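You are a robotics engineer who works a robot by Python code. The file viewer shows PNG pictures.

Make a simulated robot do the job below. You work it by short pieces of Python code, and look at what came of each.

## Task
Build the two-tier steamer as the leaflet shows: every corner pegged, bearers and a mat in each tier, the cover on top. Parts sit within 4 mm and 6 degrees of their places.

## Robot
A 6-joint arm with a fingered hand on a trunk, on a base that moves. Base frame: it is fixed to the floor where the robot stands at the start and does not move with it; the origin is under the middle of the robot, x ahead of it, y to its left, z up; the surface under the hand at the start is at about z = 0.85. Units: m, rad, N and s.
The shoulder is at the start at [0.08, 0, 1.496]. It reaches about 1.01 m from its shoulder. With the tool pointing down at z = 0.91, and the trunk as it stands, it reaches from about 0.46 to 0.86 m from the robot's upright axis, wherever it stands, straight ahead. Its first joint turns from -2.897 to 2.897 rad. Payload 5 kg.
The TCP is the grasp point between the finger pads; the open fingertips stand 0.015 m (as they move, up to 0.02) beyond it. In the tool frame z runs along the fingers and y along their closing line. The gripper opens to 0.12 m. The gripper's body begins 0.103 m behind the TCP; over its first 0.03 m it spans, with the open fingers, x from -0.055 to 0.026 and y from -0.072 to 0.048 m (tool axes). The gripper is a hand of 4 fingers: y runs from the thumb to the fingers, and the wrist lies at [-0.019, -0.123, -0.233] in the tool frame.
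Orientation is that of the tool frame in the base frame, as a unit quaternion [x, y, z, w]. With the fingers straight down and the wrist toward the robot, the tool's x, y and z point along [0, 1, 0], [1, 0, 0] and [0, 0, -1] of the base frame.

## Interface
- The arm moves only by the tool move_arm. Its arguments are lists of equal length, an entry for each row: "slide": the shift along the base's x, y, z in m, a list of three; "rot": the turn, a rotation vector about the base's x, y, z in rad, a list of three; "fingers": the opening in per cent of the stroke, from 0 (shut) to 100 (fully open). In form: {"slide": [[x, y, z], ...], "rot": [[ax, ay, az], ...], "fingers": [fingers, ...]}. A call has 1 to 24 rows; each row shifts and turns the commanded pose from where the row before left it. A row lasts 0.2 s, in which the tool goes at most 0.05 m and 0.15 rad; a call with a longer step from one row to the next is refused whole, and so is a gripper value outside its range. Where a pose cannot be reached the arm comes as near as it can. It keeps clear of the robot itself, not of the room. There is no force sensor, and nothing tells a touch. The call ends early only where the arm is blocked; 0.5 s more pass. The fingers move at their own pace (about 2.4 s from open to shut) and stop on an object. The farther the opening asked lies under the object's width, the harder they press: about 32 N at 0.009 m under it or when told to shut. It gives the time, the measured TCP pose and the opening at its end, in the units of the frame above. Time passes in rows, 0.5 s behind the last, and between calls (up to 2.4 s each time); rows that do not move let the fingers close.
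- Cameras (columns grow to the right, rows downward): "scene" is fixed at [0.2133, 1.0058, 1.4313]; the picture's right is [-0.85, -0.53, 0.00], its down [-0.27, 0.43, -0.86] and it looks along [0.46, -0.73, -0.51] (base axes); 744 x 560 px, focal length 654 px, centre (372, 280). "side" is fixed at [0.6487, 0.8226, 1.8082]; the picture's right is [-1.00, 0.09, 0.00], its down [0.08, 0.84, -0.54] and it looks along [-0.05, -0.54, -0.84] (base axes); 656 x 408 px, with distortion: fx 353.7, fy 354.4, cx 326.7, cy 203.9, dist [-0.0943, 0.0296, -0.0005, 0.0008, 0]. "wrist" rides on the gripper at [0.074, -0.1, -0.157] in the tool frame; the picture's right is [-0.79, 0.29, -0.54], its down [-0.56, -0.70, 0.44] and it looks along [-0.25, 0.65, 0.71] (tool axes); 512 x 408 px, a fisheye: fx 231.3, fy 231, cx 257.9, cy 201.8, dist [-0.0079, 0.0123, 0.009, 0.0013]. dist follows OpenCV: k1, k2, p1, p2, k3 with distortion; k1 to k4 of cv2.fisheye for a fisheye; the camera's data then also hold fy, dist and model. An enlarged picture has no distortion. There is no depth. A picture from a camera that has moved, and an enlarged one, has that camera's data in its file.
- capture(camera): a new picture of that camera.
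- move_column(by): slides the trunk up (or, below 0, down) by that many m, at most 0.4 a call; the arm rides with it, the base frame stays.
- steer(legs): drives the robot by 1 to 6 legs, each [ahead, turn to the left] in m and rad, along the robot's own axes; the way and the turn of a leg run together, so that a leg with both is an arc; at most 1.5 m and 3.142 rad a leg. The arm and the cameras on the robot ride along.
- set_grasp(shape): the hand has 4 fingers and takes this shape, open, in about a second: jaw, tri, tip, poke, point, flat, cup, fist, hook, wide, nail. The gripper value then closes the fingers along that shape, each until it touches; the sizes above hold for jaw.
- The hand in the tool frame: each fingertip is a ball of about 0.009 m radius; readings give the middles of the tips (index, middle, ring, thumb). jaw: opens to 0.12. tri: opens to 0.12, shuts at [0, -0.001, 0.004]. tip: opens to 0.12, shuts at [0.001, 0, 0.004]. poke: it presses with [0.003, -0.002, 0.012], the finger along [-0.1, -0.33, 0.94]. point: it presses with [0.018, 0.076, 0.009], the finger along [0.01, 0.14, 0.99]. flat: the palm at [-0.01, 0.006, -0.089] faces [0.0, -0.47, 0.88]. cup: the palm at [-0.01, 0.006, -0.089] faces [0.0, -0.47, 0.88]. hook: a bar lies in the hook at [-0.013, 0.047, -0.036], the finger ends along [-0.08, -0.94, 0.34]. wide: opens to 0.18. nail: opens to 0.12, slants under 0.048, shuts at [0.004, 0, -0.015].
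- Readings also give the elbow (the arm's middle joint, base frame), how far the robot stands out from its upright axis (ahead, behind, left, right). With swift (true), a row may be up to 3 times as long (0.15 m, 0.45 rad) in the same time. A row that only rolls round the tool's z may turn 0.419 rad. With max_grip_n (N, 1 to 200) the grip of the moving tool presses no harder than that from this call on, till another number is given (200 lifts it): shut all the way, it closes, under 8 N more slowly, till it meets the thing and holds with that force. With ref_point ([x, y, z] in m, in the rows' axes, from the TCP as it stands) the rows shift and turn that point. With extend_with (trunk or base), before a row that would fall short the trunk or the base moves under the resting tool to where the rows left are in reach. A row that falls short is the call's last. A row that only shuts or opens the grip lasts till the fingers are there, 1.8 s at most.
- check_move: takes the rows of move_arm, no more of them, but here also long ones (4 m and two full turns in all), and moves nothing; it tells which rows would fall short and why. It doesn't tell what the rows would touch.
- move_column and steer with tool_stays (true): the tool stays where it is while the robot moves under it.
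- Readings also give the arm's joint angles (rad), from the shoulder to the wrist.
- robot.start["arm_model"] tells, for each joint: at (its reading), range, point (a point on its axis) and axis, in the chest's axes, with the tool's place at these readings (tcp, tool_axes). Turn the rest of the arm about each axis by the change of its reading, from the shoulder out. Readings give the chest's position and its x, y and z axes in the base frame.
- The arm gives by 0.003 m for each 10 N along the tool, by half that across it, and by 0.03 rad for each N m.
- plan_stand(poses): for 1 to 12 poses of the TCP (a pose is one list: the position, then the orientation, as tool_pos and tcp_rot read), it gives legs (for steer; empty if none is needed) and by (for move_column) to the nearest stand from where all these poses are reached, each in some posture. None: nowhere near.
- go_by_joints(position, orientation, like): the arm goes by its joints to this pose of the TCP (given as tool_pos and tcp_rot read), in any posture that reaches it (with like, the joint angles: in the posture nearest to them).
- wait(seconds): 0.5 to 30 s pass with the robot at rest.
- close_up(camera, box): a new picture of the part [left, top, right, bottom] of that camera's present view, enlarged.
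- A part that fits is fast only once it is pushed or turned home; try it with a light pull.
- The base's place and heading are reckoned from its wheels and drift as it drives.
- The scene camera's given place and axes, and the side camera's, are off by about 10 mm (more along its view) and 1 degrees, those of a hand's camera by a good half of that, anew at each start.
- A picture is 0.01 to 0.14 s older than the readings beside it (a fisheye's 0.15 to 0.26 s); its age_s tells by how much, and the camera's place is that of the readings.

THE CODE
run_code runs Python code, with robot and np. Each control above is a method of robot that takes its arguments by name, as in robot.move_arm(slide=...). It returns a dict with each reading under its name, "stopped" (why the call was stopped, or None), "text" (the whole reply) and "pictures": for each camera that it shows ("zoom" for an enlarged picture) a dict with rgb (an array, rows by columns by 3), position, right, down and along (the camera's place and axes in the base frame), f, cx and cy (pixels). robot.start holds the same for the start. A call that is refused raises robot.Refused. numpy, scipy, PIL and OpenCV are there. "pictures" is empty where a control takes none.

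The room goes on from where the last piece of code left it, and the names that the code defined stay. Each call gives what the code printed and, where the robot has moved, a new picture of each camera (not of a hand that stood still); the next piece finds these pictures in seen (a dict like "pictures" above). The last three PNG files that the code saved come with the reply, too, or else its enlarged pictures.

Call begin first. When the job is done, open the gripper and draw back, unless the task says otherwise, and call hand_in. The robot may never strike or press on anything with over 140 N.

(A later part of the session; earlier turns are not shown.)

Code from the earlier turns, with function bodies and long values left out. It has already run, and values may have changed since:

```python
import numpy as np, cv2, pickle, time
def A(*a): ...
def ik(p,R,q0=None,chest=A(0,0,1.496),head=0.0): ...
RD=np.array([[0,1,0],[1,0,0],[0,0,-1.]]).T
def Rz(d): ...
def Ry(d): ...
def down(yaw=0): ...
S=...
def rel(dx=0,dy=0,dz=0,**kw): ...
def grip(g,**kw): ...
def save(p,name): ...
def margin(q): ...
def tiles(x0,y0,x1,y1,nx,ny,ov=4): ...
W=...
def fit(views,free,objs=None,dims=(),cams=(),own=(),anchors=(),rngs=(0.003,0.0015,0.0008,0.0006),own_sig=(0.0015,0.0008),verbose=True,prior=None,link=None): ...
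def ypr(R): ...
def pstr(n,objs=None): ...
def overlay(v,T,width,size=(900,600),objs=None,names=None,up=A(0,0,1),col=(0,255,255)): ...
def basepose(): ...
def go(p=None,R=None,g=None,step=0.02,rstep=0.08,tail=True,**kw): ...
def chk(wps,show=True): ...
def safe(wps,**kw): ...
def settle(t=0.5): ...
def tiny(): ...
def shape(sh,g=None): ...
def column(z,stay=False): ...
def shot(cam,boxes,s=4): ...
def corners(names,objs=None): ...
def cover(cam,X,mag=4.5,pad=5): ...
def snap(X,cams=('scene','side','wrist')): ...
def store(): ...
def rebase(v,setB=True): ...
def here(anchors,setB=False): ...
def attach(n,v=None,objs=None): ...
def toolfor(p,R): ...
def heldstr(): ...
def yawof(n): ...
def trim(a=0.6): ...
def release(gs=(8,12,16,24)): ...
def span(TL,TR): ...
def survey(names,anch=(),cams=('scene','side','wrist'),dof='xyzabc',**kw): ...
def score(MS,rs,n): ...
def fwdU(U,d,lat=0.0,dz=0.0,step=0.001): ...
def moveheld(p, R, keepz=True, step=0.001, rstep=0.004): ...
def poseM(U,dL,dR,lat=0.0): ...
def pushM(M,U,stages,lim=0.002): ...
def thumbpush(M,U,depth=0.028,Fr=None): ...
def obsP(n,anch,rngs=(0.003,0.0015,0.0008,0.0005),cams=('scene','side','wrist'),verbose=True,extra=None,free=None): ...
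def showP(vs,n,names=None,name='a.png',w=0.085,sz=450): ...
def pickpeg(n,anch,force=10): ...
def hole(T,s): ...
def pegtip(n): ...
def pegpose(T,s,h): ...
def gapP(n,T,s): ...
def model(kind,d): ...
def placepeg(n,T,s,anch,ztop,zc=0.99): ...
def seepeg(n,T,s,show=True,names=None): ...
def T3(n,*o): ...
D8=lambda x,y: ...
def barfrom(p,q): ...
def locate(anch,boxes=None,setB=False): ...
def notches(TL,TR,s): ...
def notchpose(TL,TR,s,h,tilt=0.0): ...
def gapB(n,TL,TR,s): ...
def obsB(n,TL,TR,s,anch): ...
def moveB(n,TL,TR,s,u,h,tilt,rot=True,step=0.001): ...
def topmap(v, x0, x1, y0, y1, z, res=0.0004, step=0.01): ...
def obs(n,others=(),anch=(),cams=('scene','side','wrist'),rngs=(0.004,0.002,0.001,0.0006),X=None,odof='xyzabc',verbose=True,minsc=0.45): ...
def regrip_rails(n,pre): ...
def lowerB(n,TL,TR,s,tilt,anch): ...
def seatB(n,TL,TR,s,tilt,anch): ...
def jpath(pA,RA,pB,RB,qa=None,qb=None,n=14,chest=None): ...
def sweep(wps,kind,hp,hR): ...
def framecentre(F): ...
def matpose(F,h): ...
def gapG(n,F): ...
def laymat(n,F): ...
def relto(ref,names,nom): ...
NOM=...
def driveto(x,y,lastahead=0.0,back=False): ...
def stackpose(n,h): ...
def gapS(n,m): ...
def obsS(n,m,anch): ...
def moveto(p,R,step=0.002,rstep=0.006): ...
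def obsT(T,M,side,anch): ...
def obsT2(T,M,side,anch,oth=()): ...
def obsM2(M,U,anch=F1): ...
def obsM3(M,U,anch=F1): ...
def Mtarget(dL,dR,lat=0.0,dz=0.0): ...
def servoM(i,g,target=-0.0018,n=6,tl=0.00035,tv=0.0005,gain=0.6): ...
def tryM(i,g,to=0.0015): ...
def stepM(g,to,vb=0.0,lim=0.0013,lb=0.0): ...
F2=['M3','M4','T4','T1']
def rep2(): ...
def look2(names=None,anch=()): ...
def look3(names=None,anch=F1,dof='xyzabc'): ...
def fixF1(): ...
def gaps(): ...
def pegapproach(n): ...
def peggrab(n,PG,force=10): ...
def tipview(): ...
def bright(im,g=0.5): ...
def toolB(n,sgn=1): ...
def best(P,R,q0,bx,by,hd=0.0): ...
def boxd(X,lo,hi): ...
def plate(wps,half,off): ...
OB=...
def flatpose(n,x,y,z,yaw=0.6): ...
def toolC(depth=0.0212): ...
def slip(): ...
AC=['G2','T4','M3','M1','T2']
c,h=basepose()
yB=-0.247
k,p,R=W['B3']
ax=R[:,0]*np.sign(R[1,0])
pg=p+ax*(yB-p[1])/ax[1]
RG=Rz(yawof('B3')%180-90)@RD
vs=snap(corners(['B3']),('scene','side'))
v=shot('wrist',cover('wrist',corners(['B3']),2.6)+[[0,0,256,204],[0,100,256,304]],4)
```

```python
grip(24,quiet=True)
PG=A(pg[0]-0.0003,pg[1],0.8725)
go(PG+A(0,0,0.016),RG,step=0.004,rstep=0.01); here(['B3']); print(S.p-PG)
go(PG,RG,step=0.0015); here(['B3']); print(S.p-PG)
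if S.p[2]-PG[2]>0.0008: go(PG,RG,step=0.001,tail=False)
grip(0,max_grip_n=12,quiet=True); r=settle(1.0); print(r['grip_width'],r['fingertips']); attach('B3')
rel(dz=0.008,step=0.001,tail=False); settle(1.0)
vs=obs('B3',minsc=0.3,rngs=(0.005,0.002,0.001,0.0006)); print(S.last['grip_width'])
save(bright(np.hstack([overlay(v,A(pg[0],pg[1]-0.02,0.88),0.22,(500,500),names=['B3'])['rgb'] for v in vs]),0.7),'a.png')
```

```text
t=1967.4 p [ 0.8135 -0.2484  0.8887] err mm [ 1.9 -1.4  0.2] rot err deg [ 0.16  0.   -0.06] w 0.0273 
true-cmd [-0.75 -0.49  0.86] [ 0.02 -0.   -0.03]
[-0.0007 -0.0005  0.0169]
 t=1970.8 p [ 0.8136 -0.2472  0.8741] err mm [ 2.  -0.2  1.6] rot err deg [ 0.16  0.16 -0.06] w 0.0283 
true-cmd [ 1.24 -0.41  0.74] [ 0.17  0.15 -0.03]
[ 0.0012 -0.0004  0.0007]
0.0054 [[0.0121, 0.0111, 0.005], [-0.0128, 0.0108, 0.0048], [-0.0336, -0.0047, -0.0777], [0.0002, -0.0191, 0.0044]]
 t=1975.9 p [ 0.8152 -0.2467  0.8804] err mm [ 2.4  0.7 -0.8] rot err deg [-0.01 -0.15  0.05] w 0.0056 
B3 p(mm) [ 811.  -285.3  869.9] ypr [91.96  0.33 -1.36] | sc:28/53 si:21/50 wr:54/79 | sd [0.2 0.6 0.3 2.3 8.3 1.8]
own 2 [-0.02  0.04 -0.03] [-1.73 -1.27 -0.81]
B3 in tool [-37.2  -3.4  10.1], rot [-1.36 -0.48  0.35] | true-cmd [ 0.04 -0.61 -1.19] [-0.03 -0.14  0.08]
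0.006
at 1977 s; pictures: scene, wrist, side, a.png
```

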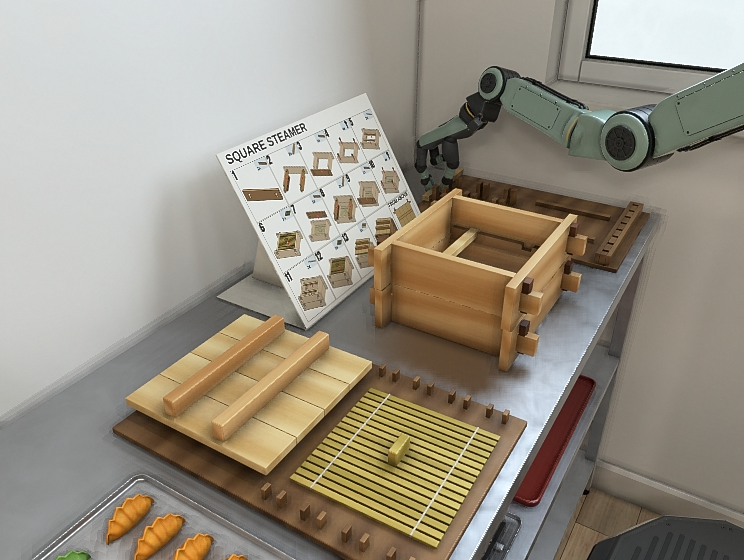

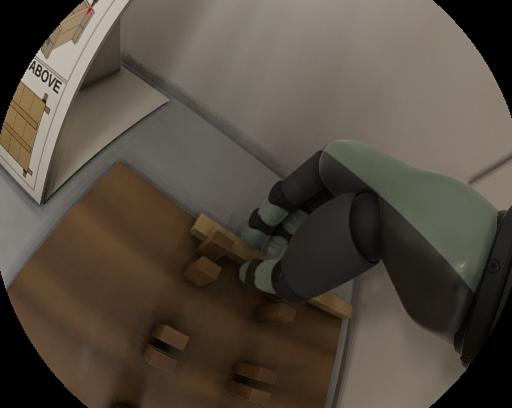

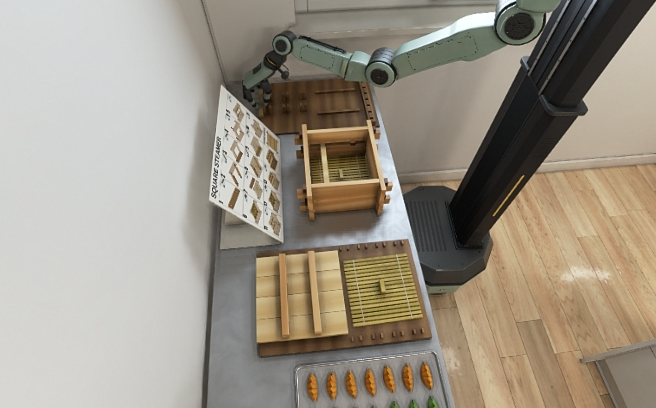

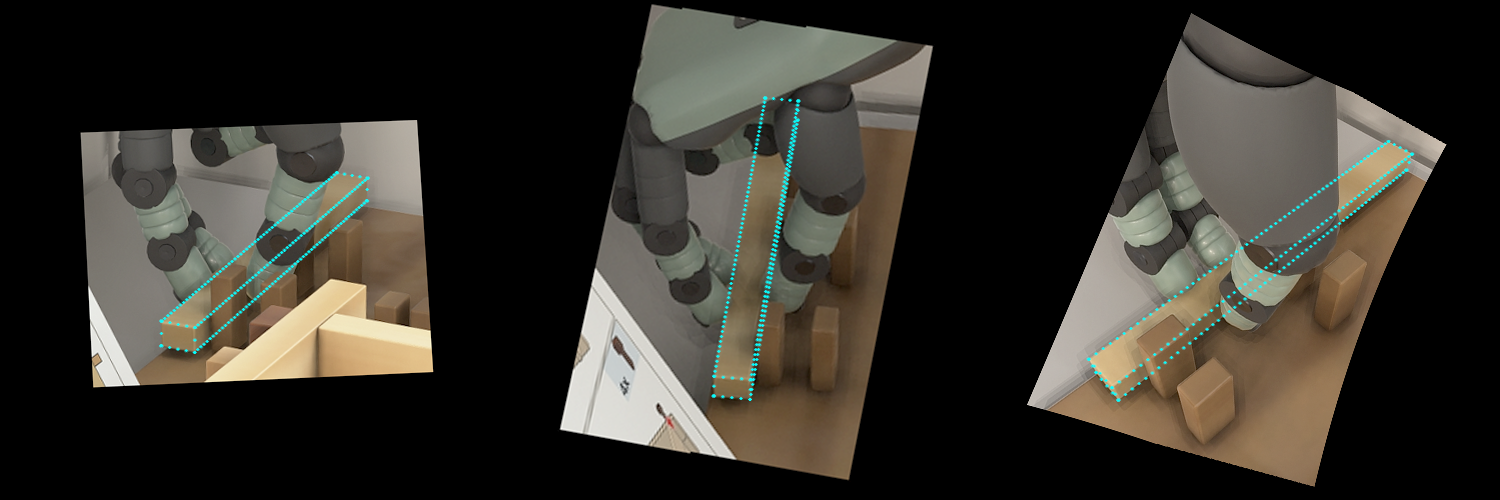

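```python
for i in range(2):
    r=settle(3.0); vs=obs('B3',minsc=0.3,verbose=False,rngs=(0.003,0.0015,0.0008)); print(heldstr(),pstr('B3'),r['grip_width'],r['fingertips'])
tiny()
```

```text
B3 in tool [-37.4  -3.8   9.9], rot [-1.03 -0.85  1.14] B3 p(mm) [ 810.5 -285.3  870. ] ypr [91.21  0.71 -1.03] 0.0062 [[0.011, 0.0108, 0.0046], [-0.0128, 0.0108, 0.0048], [-0.0336, -0.0047, -0.0777], [0.0002, -0.0191, 0.0044]]
multifit 0.31
B3 p(mm) [ 811.  -285.9  869.8] ypr [91.96  0.58  0.24] | sc:21/55 si:22/54 wr:47/80 | sd [0.2 0.5 0.3 2.3 8.6 2.2]
own 2 [-0.05  0.06  0.02] [-1.59 -1.34 -0.92]
B3 in tool [-37.7  -3.6  10. ], rot [ 0.22 -0.69  0.41] B3 p(mm) [ 811.  -285.9  869.8] ypr [91.96  0.58  0.24] 0.0059 [[0.011, 0.0108, 0.0046], [-0.0128, 0.0108, 0.0048], [-0.0336, -0.0047, -0.0777], [0.0002, -0.0191, 0.0044]]
at 1984 s; pictures: scene, wrist, side, t.png
```

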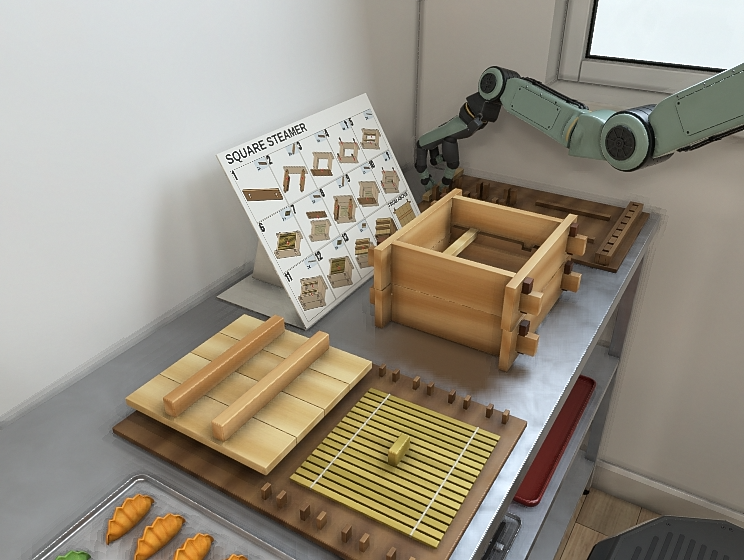

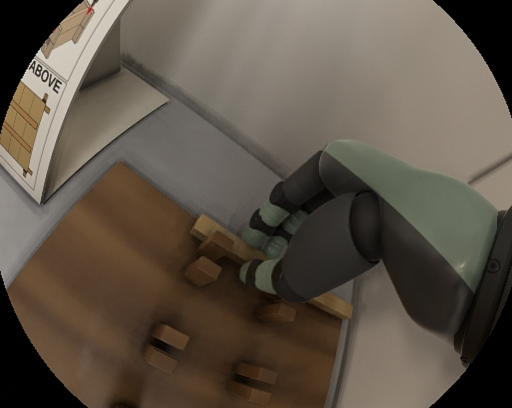

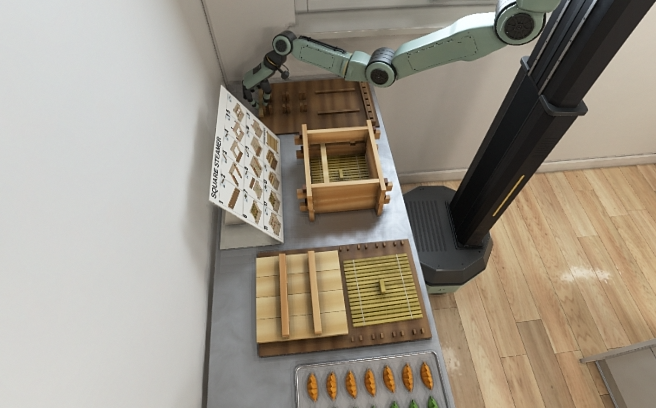

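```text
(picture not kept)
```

```python
go(S.p+A(0.002,0,0.003),step=0.001,tail=False,quiet=True); rel(dz=0.036,step=0.002)
vs=obs('B3',minsc=0.3,verbose=False,rngs=(0.004,0.002,0.0008)); print(heldstr(),pstr('B3'))
assert S.held[1][2]<0.0115 and W['B3'][1][2]>0.906
tp,tR=toolfor(A(0.535,-0.246,0.8752),Rz(90.6))
wps=[((0.76,tp[1],S.p[2]+0.002),tR),((0.60,tp[1],S.p[2]+0.002),tR),(tp+A(0,0,0.008),tR)]
assert chk(wps+[(tp,tR)]); safe(wps,step=0.008,rstep=0.02)
vs=obs('B3',anch=['blk','T1','M4','M2','T3'],minsc=0.3,rngs=(0.005,0.002,0.0008)); tiny()
```

```text
t=1989.8 p [ 0.8163 -0.2477  0.9167] err mm [ 1.5 -0.3 -3.5] rot err deg [-0.01 -0.15  0.05] w 0.0059 
B3 in tool [-37.6  -3.6   9.8], rot [-1.05 -0.44  0.24] B3 p(mm) [ 813.  -285.8  907.4] ypr [92.03  0.5  -0.96]
every row is in reach
 t=1999.8 p [ 0.54  -0.208  0.892] err mm [ 1.7  0.4 -1.2] rot err deg [ 0.23 -0.08  0.24] w 0.0059 
B3 p(mm) [ 535.5 -246.1  881.1] ypr [90.88 -0.29 -0.4 ] | sc:7/14 si:42/47 wr:55/81 | sd [0.1 0.5 0.3 3.6 7.9 1.4]
own 2 [ 0.09  0.01 -0.08] [-1.39 -0.82 -0.38]
B3 in tool [-37.7  -3.5   9.9], rot [-1.44 -0.36  0.13] | true-cmd [ 0.19  0.02 -1.88] [ 0.21 -0.    0.17]
at 2000 s; pictures: scene, wrist, side, t.png
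```

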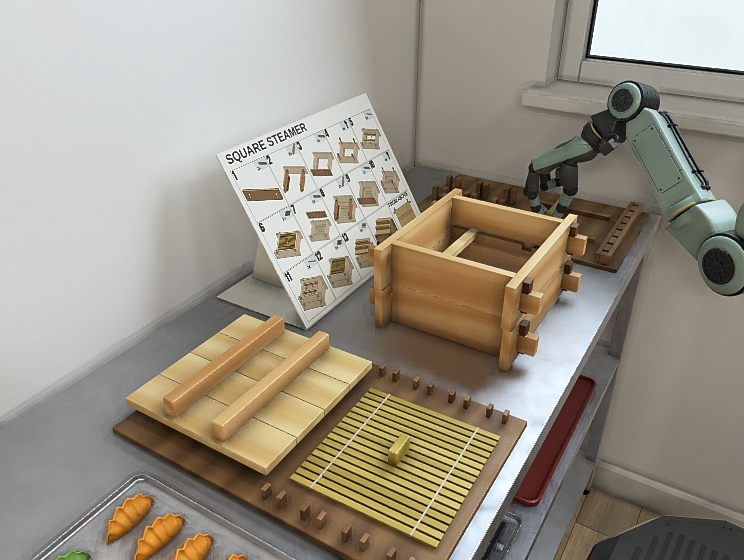

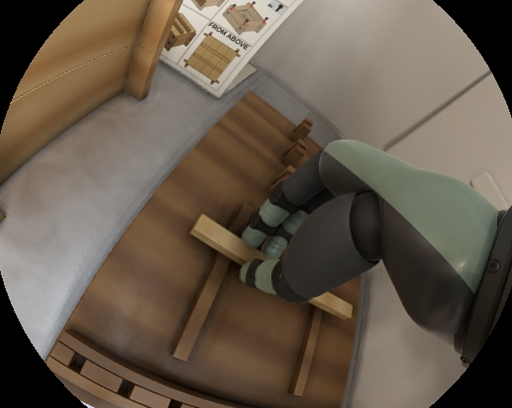

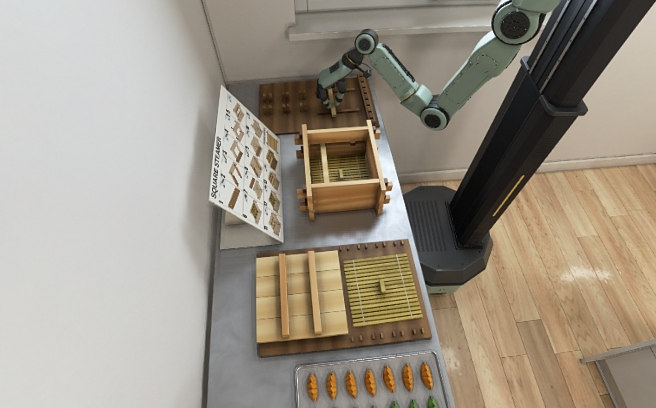

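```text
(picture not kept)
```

```python
go(S.p+A(0,0,0.8752-W['B3'][1][2]),step=0.001,tail=False)
release((11,15,24)); rel(dz=0.02,step=0.003,tail=False); rel(dz=0.04,step=0.008)
column(1.45,stay=True); shape('tip',24)
W['B3'][1][2]=0.8752; W['B3'][2]=Rz(yawof('B3'))
RG=Rz(yawof('B3')%180-90)@Ry(4)@RD
safe([(W['B3'][1]+A(0,0,0.035),RG)],step=0.008)
vs=survey(['B3'],anch=['blk','T1','M4','M2','T3'],dof='xyc')
save(bright(np.hstack([overlay(v,W['B3'][1],0.24,(450,450),names=['B3'])['rgb'] for v in vs]),0.7),'a.png')
```

```text
t=2001.8 p [ 0.5419 -0.2074  0.8868] err mm [ 3.6  1.  -0.5] rot err deg [0.23 0.08 0.15] w 0.0059 
open 0.0286 [[0.0123, 0.0224, 0.004], [-0.0111, 0.0232, 0.0049], [-0.0329, -0.0084, -0.0662], [0.0001, -0.0245, 0.0042]]
 t=2006.7 p [ 0.5394 -0.208   0.905 ] err mm [ 1.1  0.4 -2.3] rot err deg [ 0.15 -0.16  0.15] w 0.0286 
 t=2009.2 p [ 0.5393 -0.2078  0.9452] err mm [ 1.   0.6 -2.1] rot err deg [ 0.15 -0.16  0.15] w 0.0286 
column 1.446 t=2011.4 p [ 0.5394 -0.2079  0.9451] err mm [ 1.1  0.5 -2.2] rot err deg [0.23 0.08 0.15] w 0.0286 
tip 0.0309
 t=2018.1 p [ 0.5364 -0.2468  0.9082] err mm [ 0.9 -0.7 -2. ] rot err deg [ 0.16 -0.03  0.19] w 0.031 
B3 p(mm) [ 537.2 -245.6  875.2] ypr [90.47  0.    0.  ] | sc:25/34 si:50/64 wr:27/78 | sd [0.1 0.4 1.4]
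own 2 [-0.03 -0.05  0.01] [ 1.99 -1.07  0.62]
true-cmd [ 2.43 -1.28  0.16] [ 0.15 -0.2   0.31]
at 2019 s; pictures: scene, wrist, side, a.png
```

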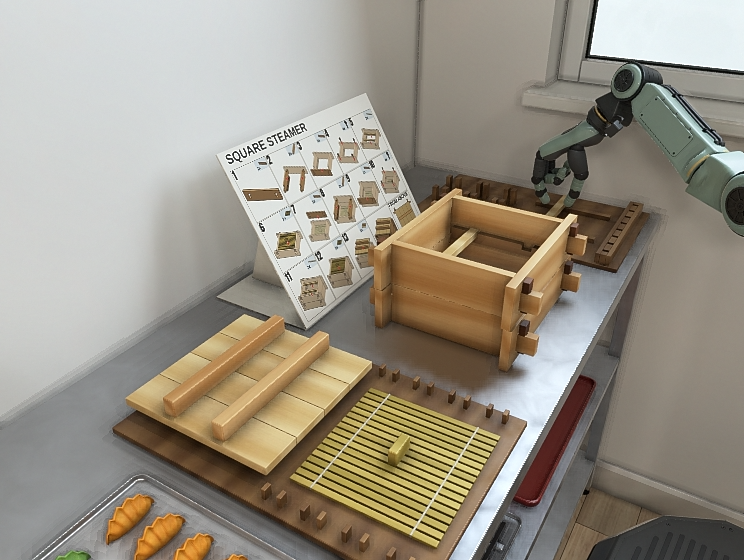

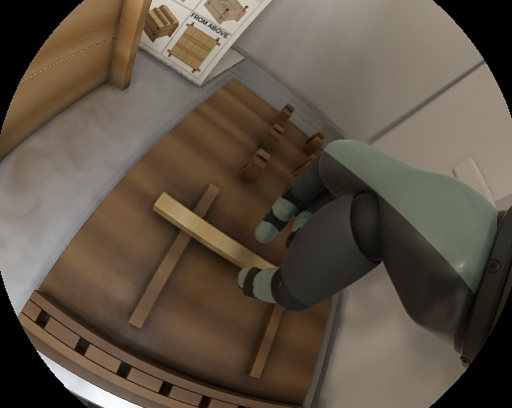

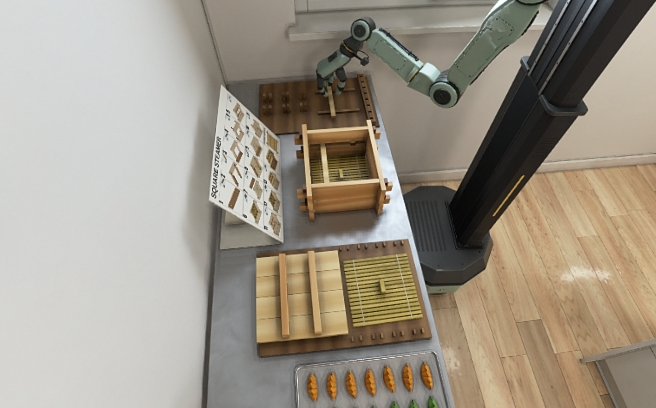

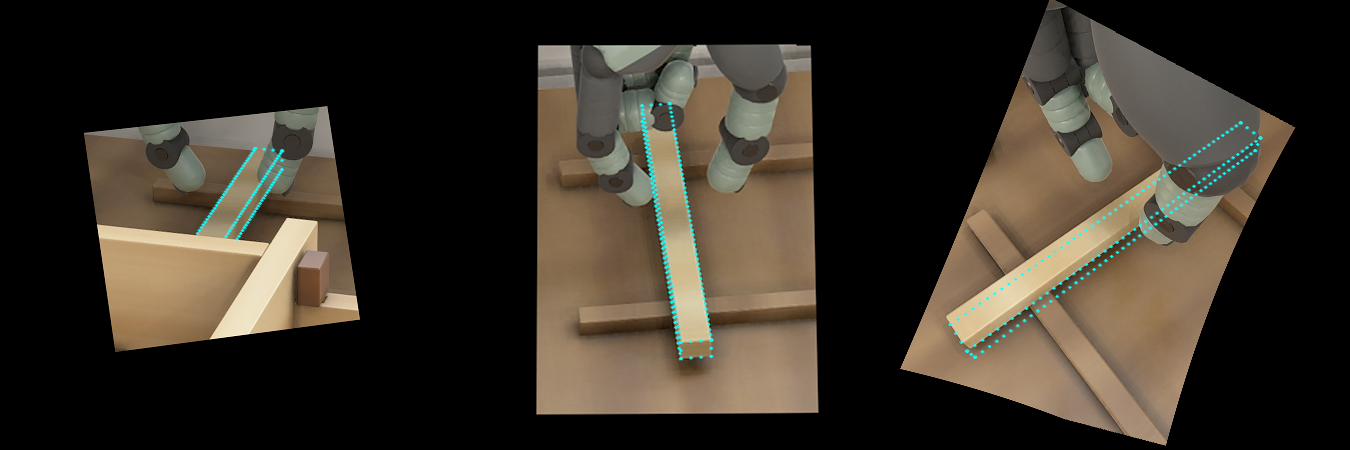

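```python
best_=None
for an,rg in ((['B3'],(0.006,0.003,0.0012,0.0006)),(['B3','T3','M2','M1'],(0.003,0.0012,0.0006)),(['B3','T3','M2','M1','blk'],(0.006,0.003,0.0012,0.0006))):
    settle(); v=shot('wrist',cover('wrist',corners(['B3']),2.6)+tiles(0,0,330,400,1,2),4)
    MS,rs=fit([v],{},anchors=an,own=[0],own_sig=(0.003,0.002),rngs=rg,verbose=True); s=score(MS,rs,'B3'); print(an,s)
    if best_ is None or s>best_[0]: best_=(s,v)
rebase(best_[1],False)
save(bright(overlay(best_[1],W['B3'][1],0.24,(600,600),names=['B3','blk'])['rgb'],0.7),'a.png')
```

```text
own 0 [-0.01  0.07 -0.02] [-1.48 -0.82 -1.25]
['B3'] 0.6125
own 0 [ 0.09  0.01 -0.06] [-1.54 -1.06 -1.29]
['B3', 'T3', 'M2', 'M1'] 0.6049382716049383
own 0 [ 0.24 -0.19 -0.2 ] [-0.96  0.21 -3.59]
['B3', 'T3', 'M2', 'M1', 'blk'] 0.47560975609756095
true-cmd [-3.85  0.38 -2.1 ] [ 0.03  0.12 -0.03]
at 2020 s; pictures: scene, wrist, side, a.png
```

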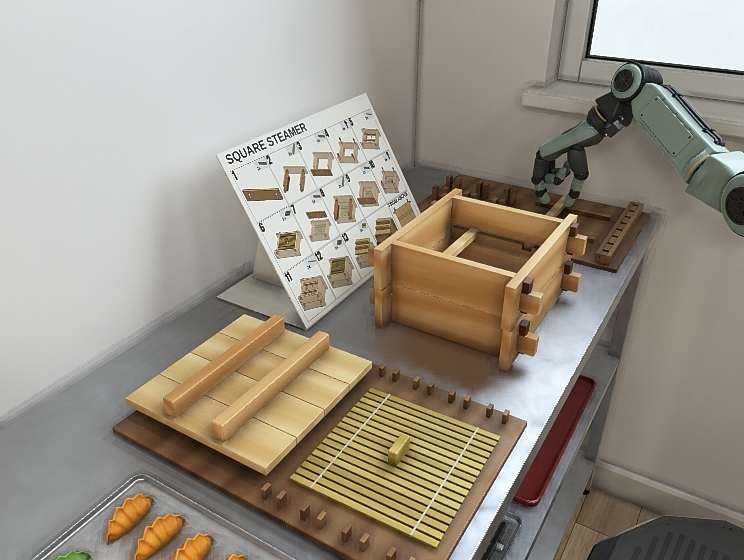

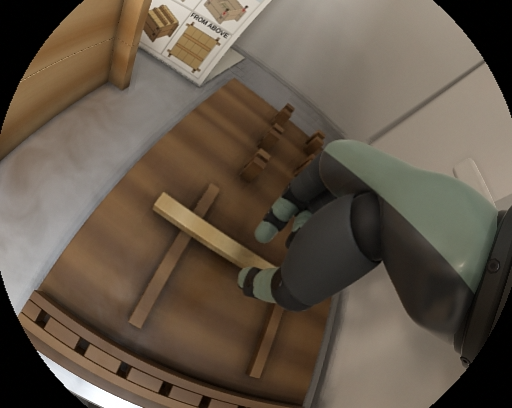

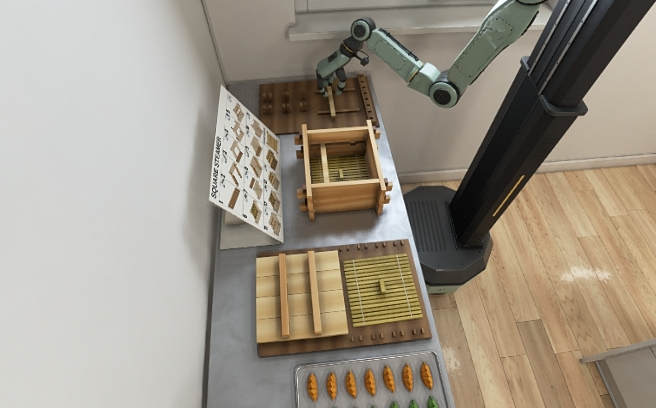

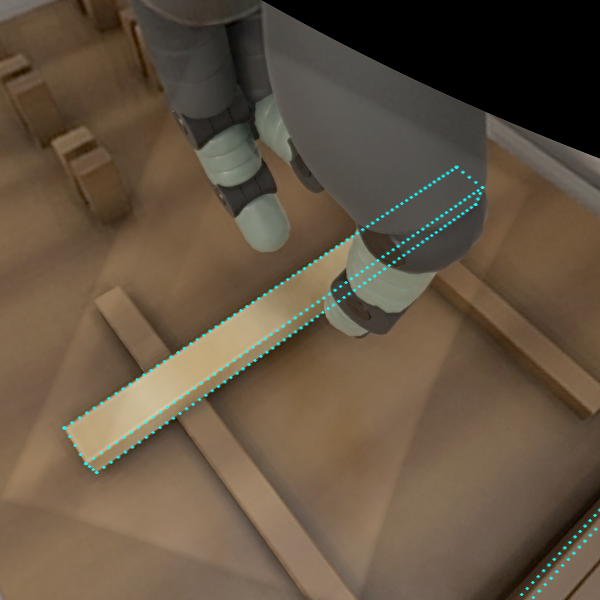

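```python
PG=W['B3'][1]+A(0.0012,-0.0008,0.0045)
go(PG,RG,step=0.002,rstep=0.02)
grip(0,max_grip_n=10,quiet=True); r=settle(); print(r['grip_width'],r['fingertips'][0],r['fingertips'][3]); attach('B3')
rel(dz=0.015,step=0.002,tail=False); rel(dz=0.065,step=0.008)
vs=obs('B3',anch=['T1','M4','M2','T3','M3','M1'],rngs=(0.005,0.002,0.001,0.0006))
column(1.55,stay=True)
p,R=notchpose('T4','T1',-1,0.085,8)
if (S.R@S.held[2])[:,0]@R[:,0]<0: print('flip needed')
tp,tR=toolfor(p,R); print(tp,tR[:,2],ypr(tR))
wps=[((0.53,-0.20,1.03),S.R),((0.51,0.0,1.035),tR),(tp,tR)]
assert chk(wps+[(tp-A(0,0,0.085),tR)])
safe(wps,step=0.01,rstep=0.04)
ANB=F2+['M1','T2','B1']
vs,g=obsB('B3','T4','T1',-1,ANB); print(np.round(S.last['joint angles'],2)); store(); tiny()
```

```text
t=2023.5 p [ 0.5406 -0.2457  0.8789] err mm [ 2.2  0.7 -0.8] rot err deg [0.24 0.05 0.19] w 0.031 
0.0124 [0.0023, 0.0153, 0.0046] [-0.0005, -0.0146, 0.0029]
 t=2028.0 p [ 0.5419 -0.245   0.8949] err mm [3.6 1.4 0.2] rot err deg [ 0.16 -0.19  0.35] w 0.0123 
 t=2030.9 p [ 0.5409 -0.2475  0.9575] err mm [ 2.5 -1.1 -2.2] rot err deg [ 0.16 -0.19  0.35] w 0.0123 
B3 p(mm) [ 540.  -244.   954.3] ypr [91.33 -0.25  1.09] | sc:42/56 si:39/52 wr:54/78 | sd [0.1 0.4 0.2 2.7 7.6 1.5]
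own 2 [-0.08 -0.04  0.11] [-1.28  0.07  0.47]
B3 in tool [2.5 1.  4.3], rot [-2.86  0.08 -0.19] | true-cmd [ 0.95 -0.13 -1.06] [ 0.16 -0.04  0.27]
column 1.548 t=2033.5 p [ 0.541  -0.2477  0.9573] err mm [ 2.6 -1.3 -2.4] rot err deg [-0.18 -0.19 -0.28] w 0.0123 
[0.4932 0.1307 1.0242] [-0.1884 -0.0009 -0.9821] [  89.6671    0.1138 -169.1405]
every row is in reach
 t=2044.1 p [0.4967 0.1311 1.0232] err mm [ 3.6  0.4 -1. ] rot err deg [ 0.34  0.01 -0.15] w 0.0121 
    B3 in tool [1.3 0.5 4.4], rot [-2.47 -0.32 -1.32] dev [ 1.9 -0.3 -1.9]
B3: left end x -0.24 h 83.16 | right end x 3.02 h 83.07 | along -1.40 | tilt 8.4
[-0.37 -0.01  0.    2.09 -0.13 -1.65  0.27]
at 2045 s; pictures: scene, wrist, side, t.png
```

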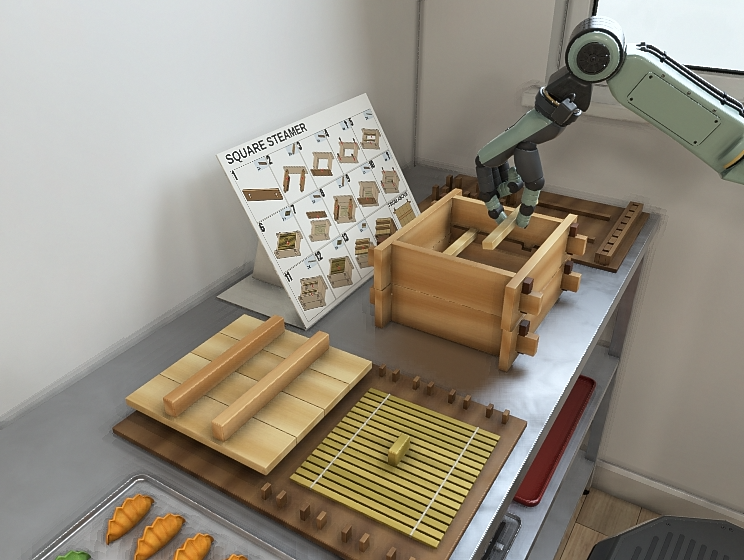

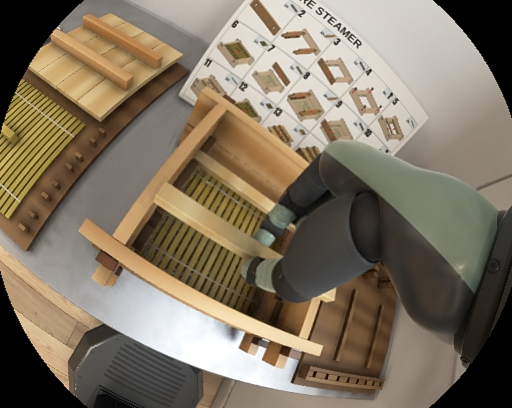

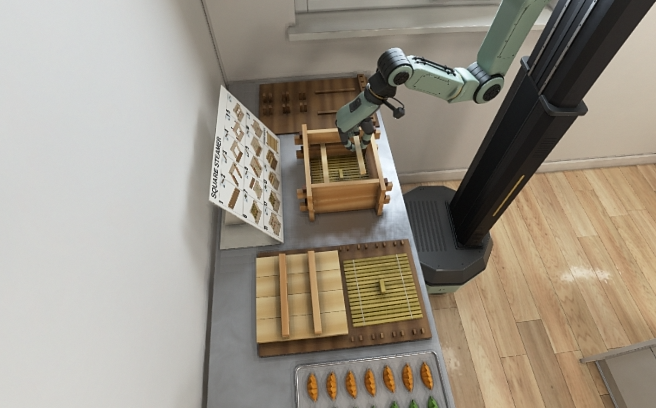

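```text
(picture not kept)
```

```python
trim(0.6); moveB('B3','T4','T1',-1,-0.0015,0.068,8,step=0.002); vs,g=obsB('B3','T4','T1',-1,ANB)
vs,g=lowerB('B3','T4','T1',-1,8,ANB); tiny()
```

```text
B3 in tool [1.9 0.1 4.2], rot [-1.82 -0.18 -0.5 ] dev [ 0.4  0.3 -2. ]
B3: left end x -0.37 h 65.93 | right end x -2.42 h 66.74 | along 0.87 | tilt 8.5
    B3 in tool [1.9 0.1 4.1], rot [-1.94 -0.11 -0.56] dev [ 0.1  1.  -0.7]
B3: left end x -1.22 h 63.53 | right end x -1.52 h 63.24 | along 1.03 | tilt 8.0
    B3 in tool [1.9 0.1 4.2], rot [-1.8  -0.11 -0.54] dev [-0.1 -0.3  0.3]
B3: left end x -1.45 h 64.37 | right end x -1.81 h 64.07 | along -0.33 | tilt 8.1
    B3 in tool [4.1 0.1 4.1], rot [-2.19 -0.37 -0.4 ] dev [ 0.3 -0.9 -0.5]
B3: left end x -0.78 h 49.26 | right end x -1.45 h 49.81 | along 1.28 | tilt 7.7
    B3 in tool [ 3.  -0.1  3.8], rot [-1.35 -2.06 -0.28] dev [-0.   0.5  0.1]
B3: left end x -1.41 h 11.58 | right end x -1.91 h 17.18 | along -0.58 | tilt 8.6
    B3 in tool [1.5 0.1 3.9], rot [-1.11  0.03 -0.07] dev [ 0.7  1.  -0.7]
B3: left end x -0.47 h 13.41 | right end x -1.09 h 7.68 | along -0.54 | tilt 8.3
at 2059 s; pictures: scene, wrist, side, t.png
```

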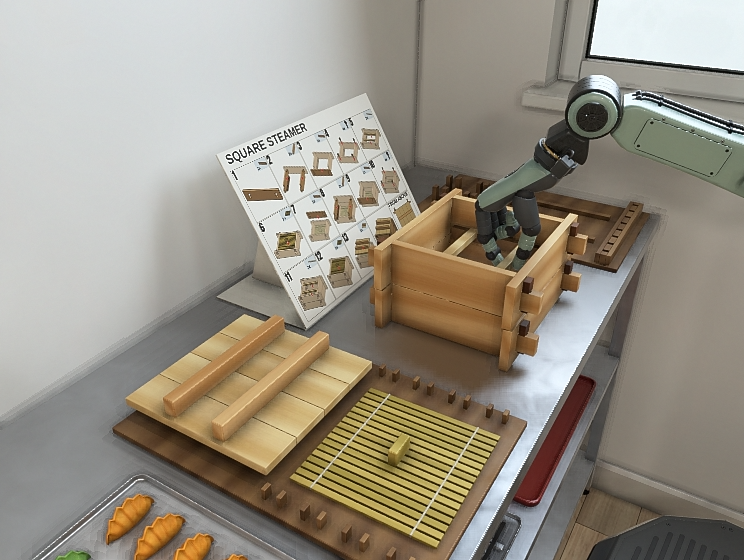

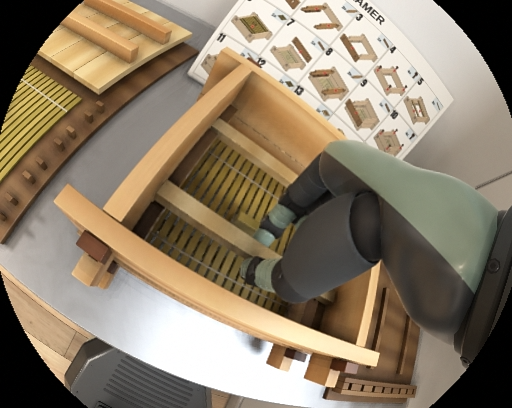

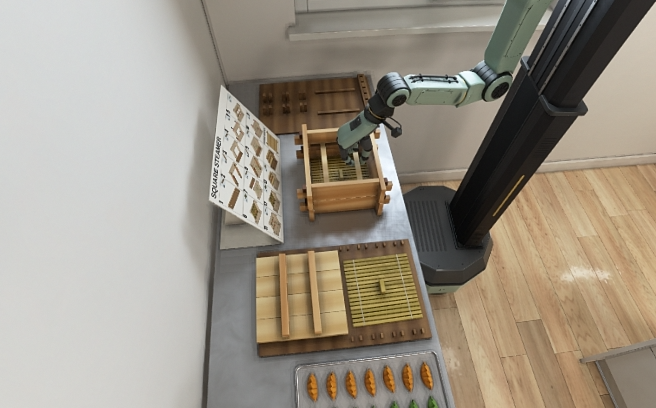

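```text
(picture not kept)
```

```python
trim(0.4); moveB('B3','T4','T1',-1,-0.0010,0.0105,8); vs,g=obsB('B3','T4','T1',-1,ANB)
save(np.hstack([overlay(v,W['B3'][1],0.24,(500,500),names=['B3'])['rgb'] for v in vs]),'a.png')
```

```text
B3 in tool [ 1.9 -0.   3.8], rot [-0.85  0.41 -0.33] dev [0.2 0.5 0.9]
B3: left end x -0.90 h 12.56 | right end x -0.89 h 10.51 | along 0.97 | tilt 8.2
at 2061 s; pictures: scene, wrist, side, a.png
```

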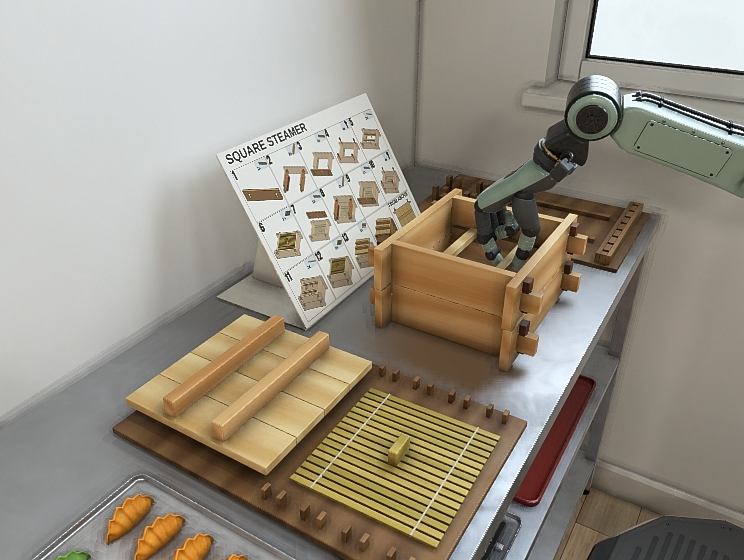

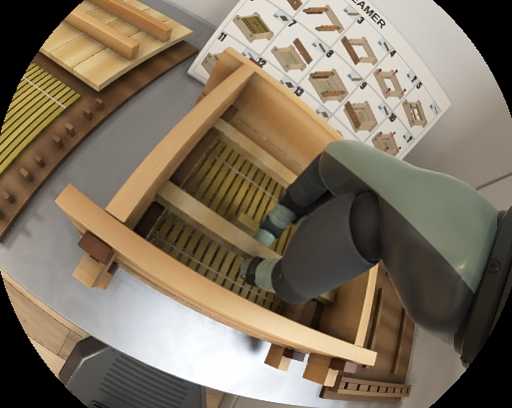

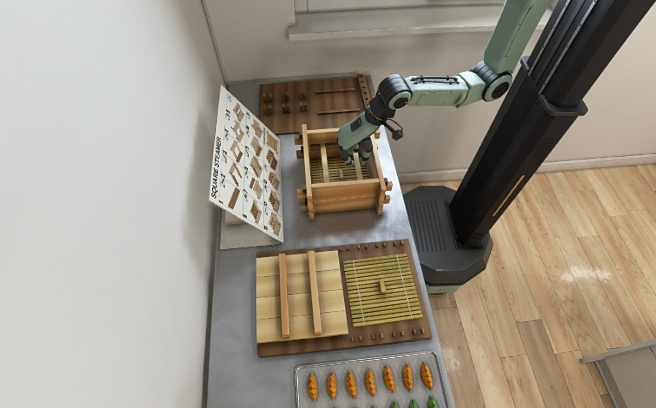

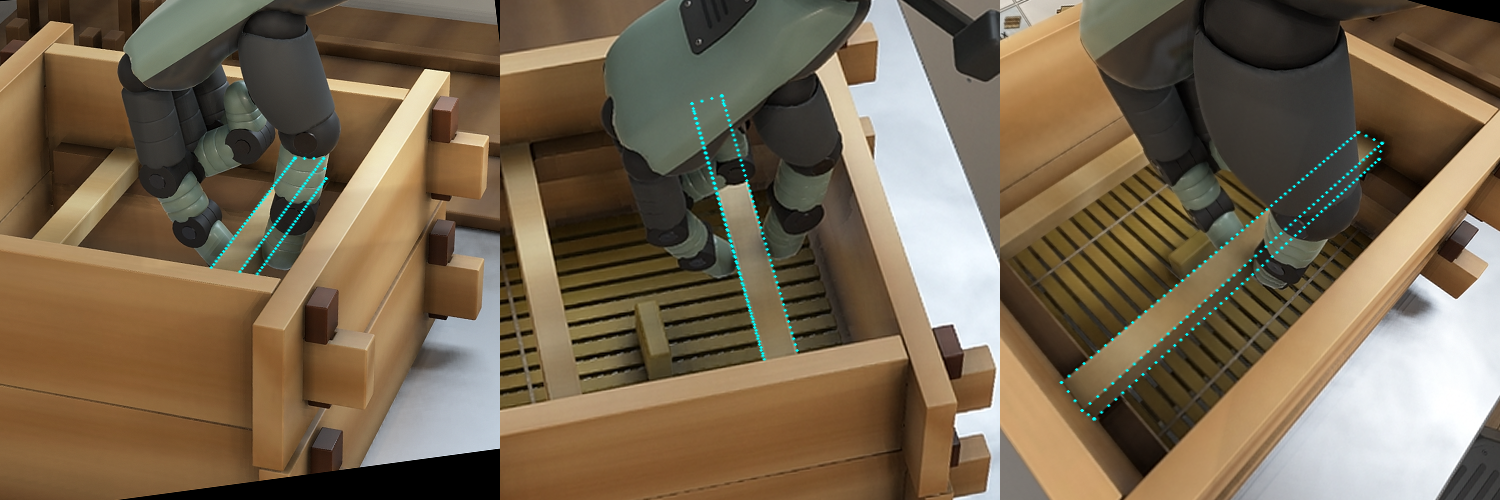

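```python
trim(0.5); moveB('B3','T4','T1',-1,-0.0006,0.0085,8,rot=False); moveB('B3','T4','T1',-1,0.0003,0.0078,8,rot=False); vs,g=obsB('B3','T4','T1',-1,ANB)
if all(abs(e[0])<0.002 and e[2]<0.0105 for e in g):
    moveB('B3','T4','T1',-1,0.0003,0.003,8,rot=False); vs,g=obsB('B3','T4','T1',-1,ANB)
tiny()
```

```text
B3 in tool [ 2.5 -0.1  3.7], rot [-0.41 -0.17 -0.4 ] dev [-0.5  0.3 -0.7]
B3: left end x -0.57 h 7.27 | right end x -0.07 h 7.04 | along 0.84 | tilt 8.6
    B3 in tool [ 3.8 -0.2  3.8], rot [-0.33 -0.17 -0.15] dev [-0.1  0.3 -1.4]
B3: left end x 0.32 h 1.60 | right end x -0.04 h 1.51 | along 1.62 | tilt 8.7
at 2065 s; pictures: scene, wrist, side, t.png
```

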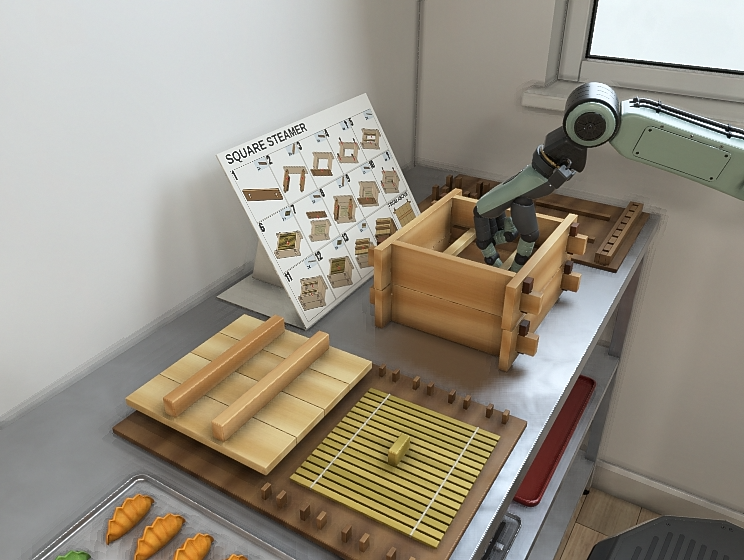

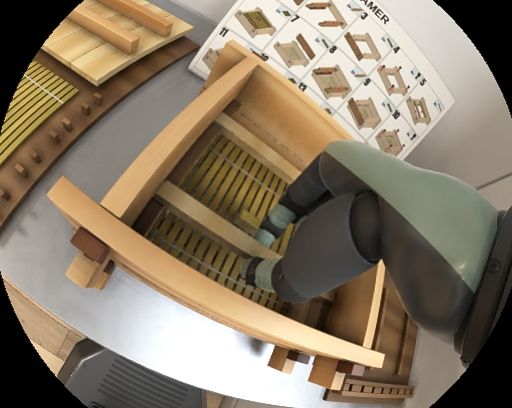

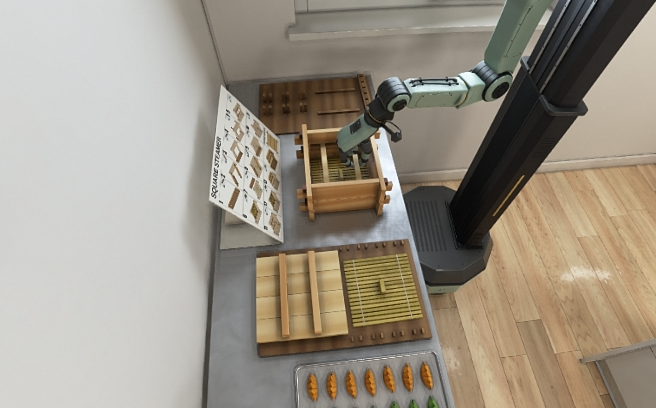

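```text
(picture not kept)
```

```python
release((13,17,19)); rel(dz=0.016,step=0.003,tail=False); go(S.p+A(0.03,0,0.025),step=0.005,tail=False); go(S.p+A(0.02,0,0.07),step=0.008)
safe([((0.55,0.13,1.08),down(0))])
W['B3']=[W['B3'][0],*notchpose('T4','T1',-1,0)]
vs=survey(['B3','B1']+F2,anch=['M1','T2','M2']); gapB('B3','T4','T1',-1); gapB('B1','T4','T1',1); gaps(); relto('M1',F2,NOM); store()
save(np.hstack([overlay(v,A(0.54,0.133,0.94),0.3,(500,500),names=['B1','B3'])['rgb'] for v in vs]),'a.png')
```

```text
open 0.0225 [[0.002, 0.0201, 0.0046], [-0.0099, -0.0039, -0.0561], [-0.0334, -0.0083, -0.0645], [0.0003, -0.0217, 0.0027]]
 t=2068.9 p [0.4938 0.1305 0.9572] err mm [-0.5 -0.1 -0.3] rot err deg [-0.12  0.08  0.12] w 0.0225 
 t=2071.3 p [0.5244 0.1311 0.9822] err mm [ 0.1  0.5 -0.3] rot err deg [-0.12  0.08  0.12] w 0.0225 
 t=2074.5 p [0.546  0.1295 1.0522] err mm [ 1.7 -1.1 -0.3] rot err deg [-0.12  0.08  0.12] w 0.0225 
 t=2076.8 p [0.5519 0.1289 1.0796] err mm [ 1.9 -1.1 -0.4] rot err deg [-0.32  0.    0.18] w 0.0225 
B3 p(mm) [493.1 132.5 934.9] ypr [89.9   0.18 -0.56] | sc:38/42 si:54/64 wr:72/80 | sd [0.1 0.3 0.2 4.1 7.4 1.1]
B1 p(mm) [592.9 133.6 935.1] ypr [89.8   0.05 -0.9 ] | sc:42/42 si:45/65 wr:58/79 | sd [0.1 0.3 0.2 3.2 7.6 1.5]
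M3 p(mm) [648.3 133.4 954.2] ypr [89.93  0.04 -0.09] | sc:139/143 si:144/158 wr:101/132 | sd [0.1 0.1 0.1 0.8 1.6 0.4]
M4 p(mm) [438.1 131.3 954.2] ypr [90.04  0.04 -0.11] | sc:148/157 si:143/157 wr:120/128 | sd [0.  0.2 0.1 1.  1.2 0.4]
T4 p(mm) [543.5 237.9 954.2] ypr [-179.45    0.02   -0.07] | sc:112/143 si:115/156 wr:80/88 | sd [0.1 0.1 0.1 2.2 0.9 0.8]
T1 p(mm) [542.9  27.2 954.3] ypr [ 0.78 -0.15  0.38] | sc:106/110 si:79/119 wr:56/95 | sd [0.1 0.2 0.1 3.7 1.1 1.5]
own 2 [-0.06  0.02  0.07] [-1.2  -0.47 -0.5 ]
true-cmd [ 0.37 -0.51 -0.19] [-0.36  0.05  0.15]
B3: left end x -0.60 h -0.04 | right end x -0.19 h 0.54 | along 0.59 | tilt -0.6
B1: left end x -0.07 h 0.17 | right end x 0.06 h 0.33 | along 0.53 | tilt -0.9
gaps farL -0.1 farR 0.3 nearL 0.5 nearR -0.3 | M3 ends 2.1 -0.3 lean -0.09 | M4 ends 2.1 0.7
  M3 off [ 0.8 -0.7 -0.1] yaw -0.49
  M4 off [ 0.6 -1.2 -0.1] yaw -0.38
  T4 off [ 1.8 -0.5 -0.1] yaw 0.13
  T1 off [-0.4 -1.2 -0. ] yaw 0.36
at 2077 s; pictures: scene, wrist, side, a.png
```

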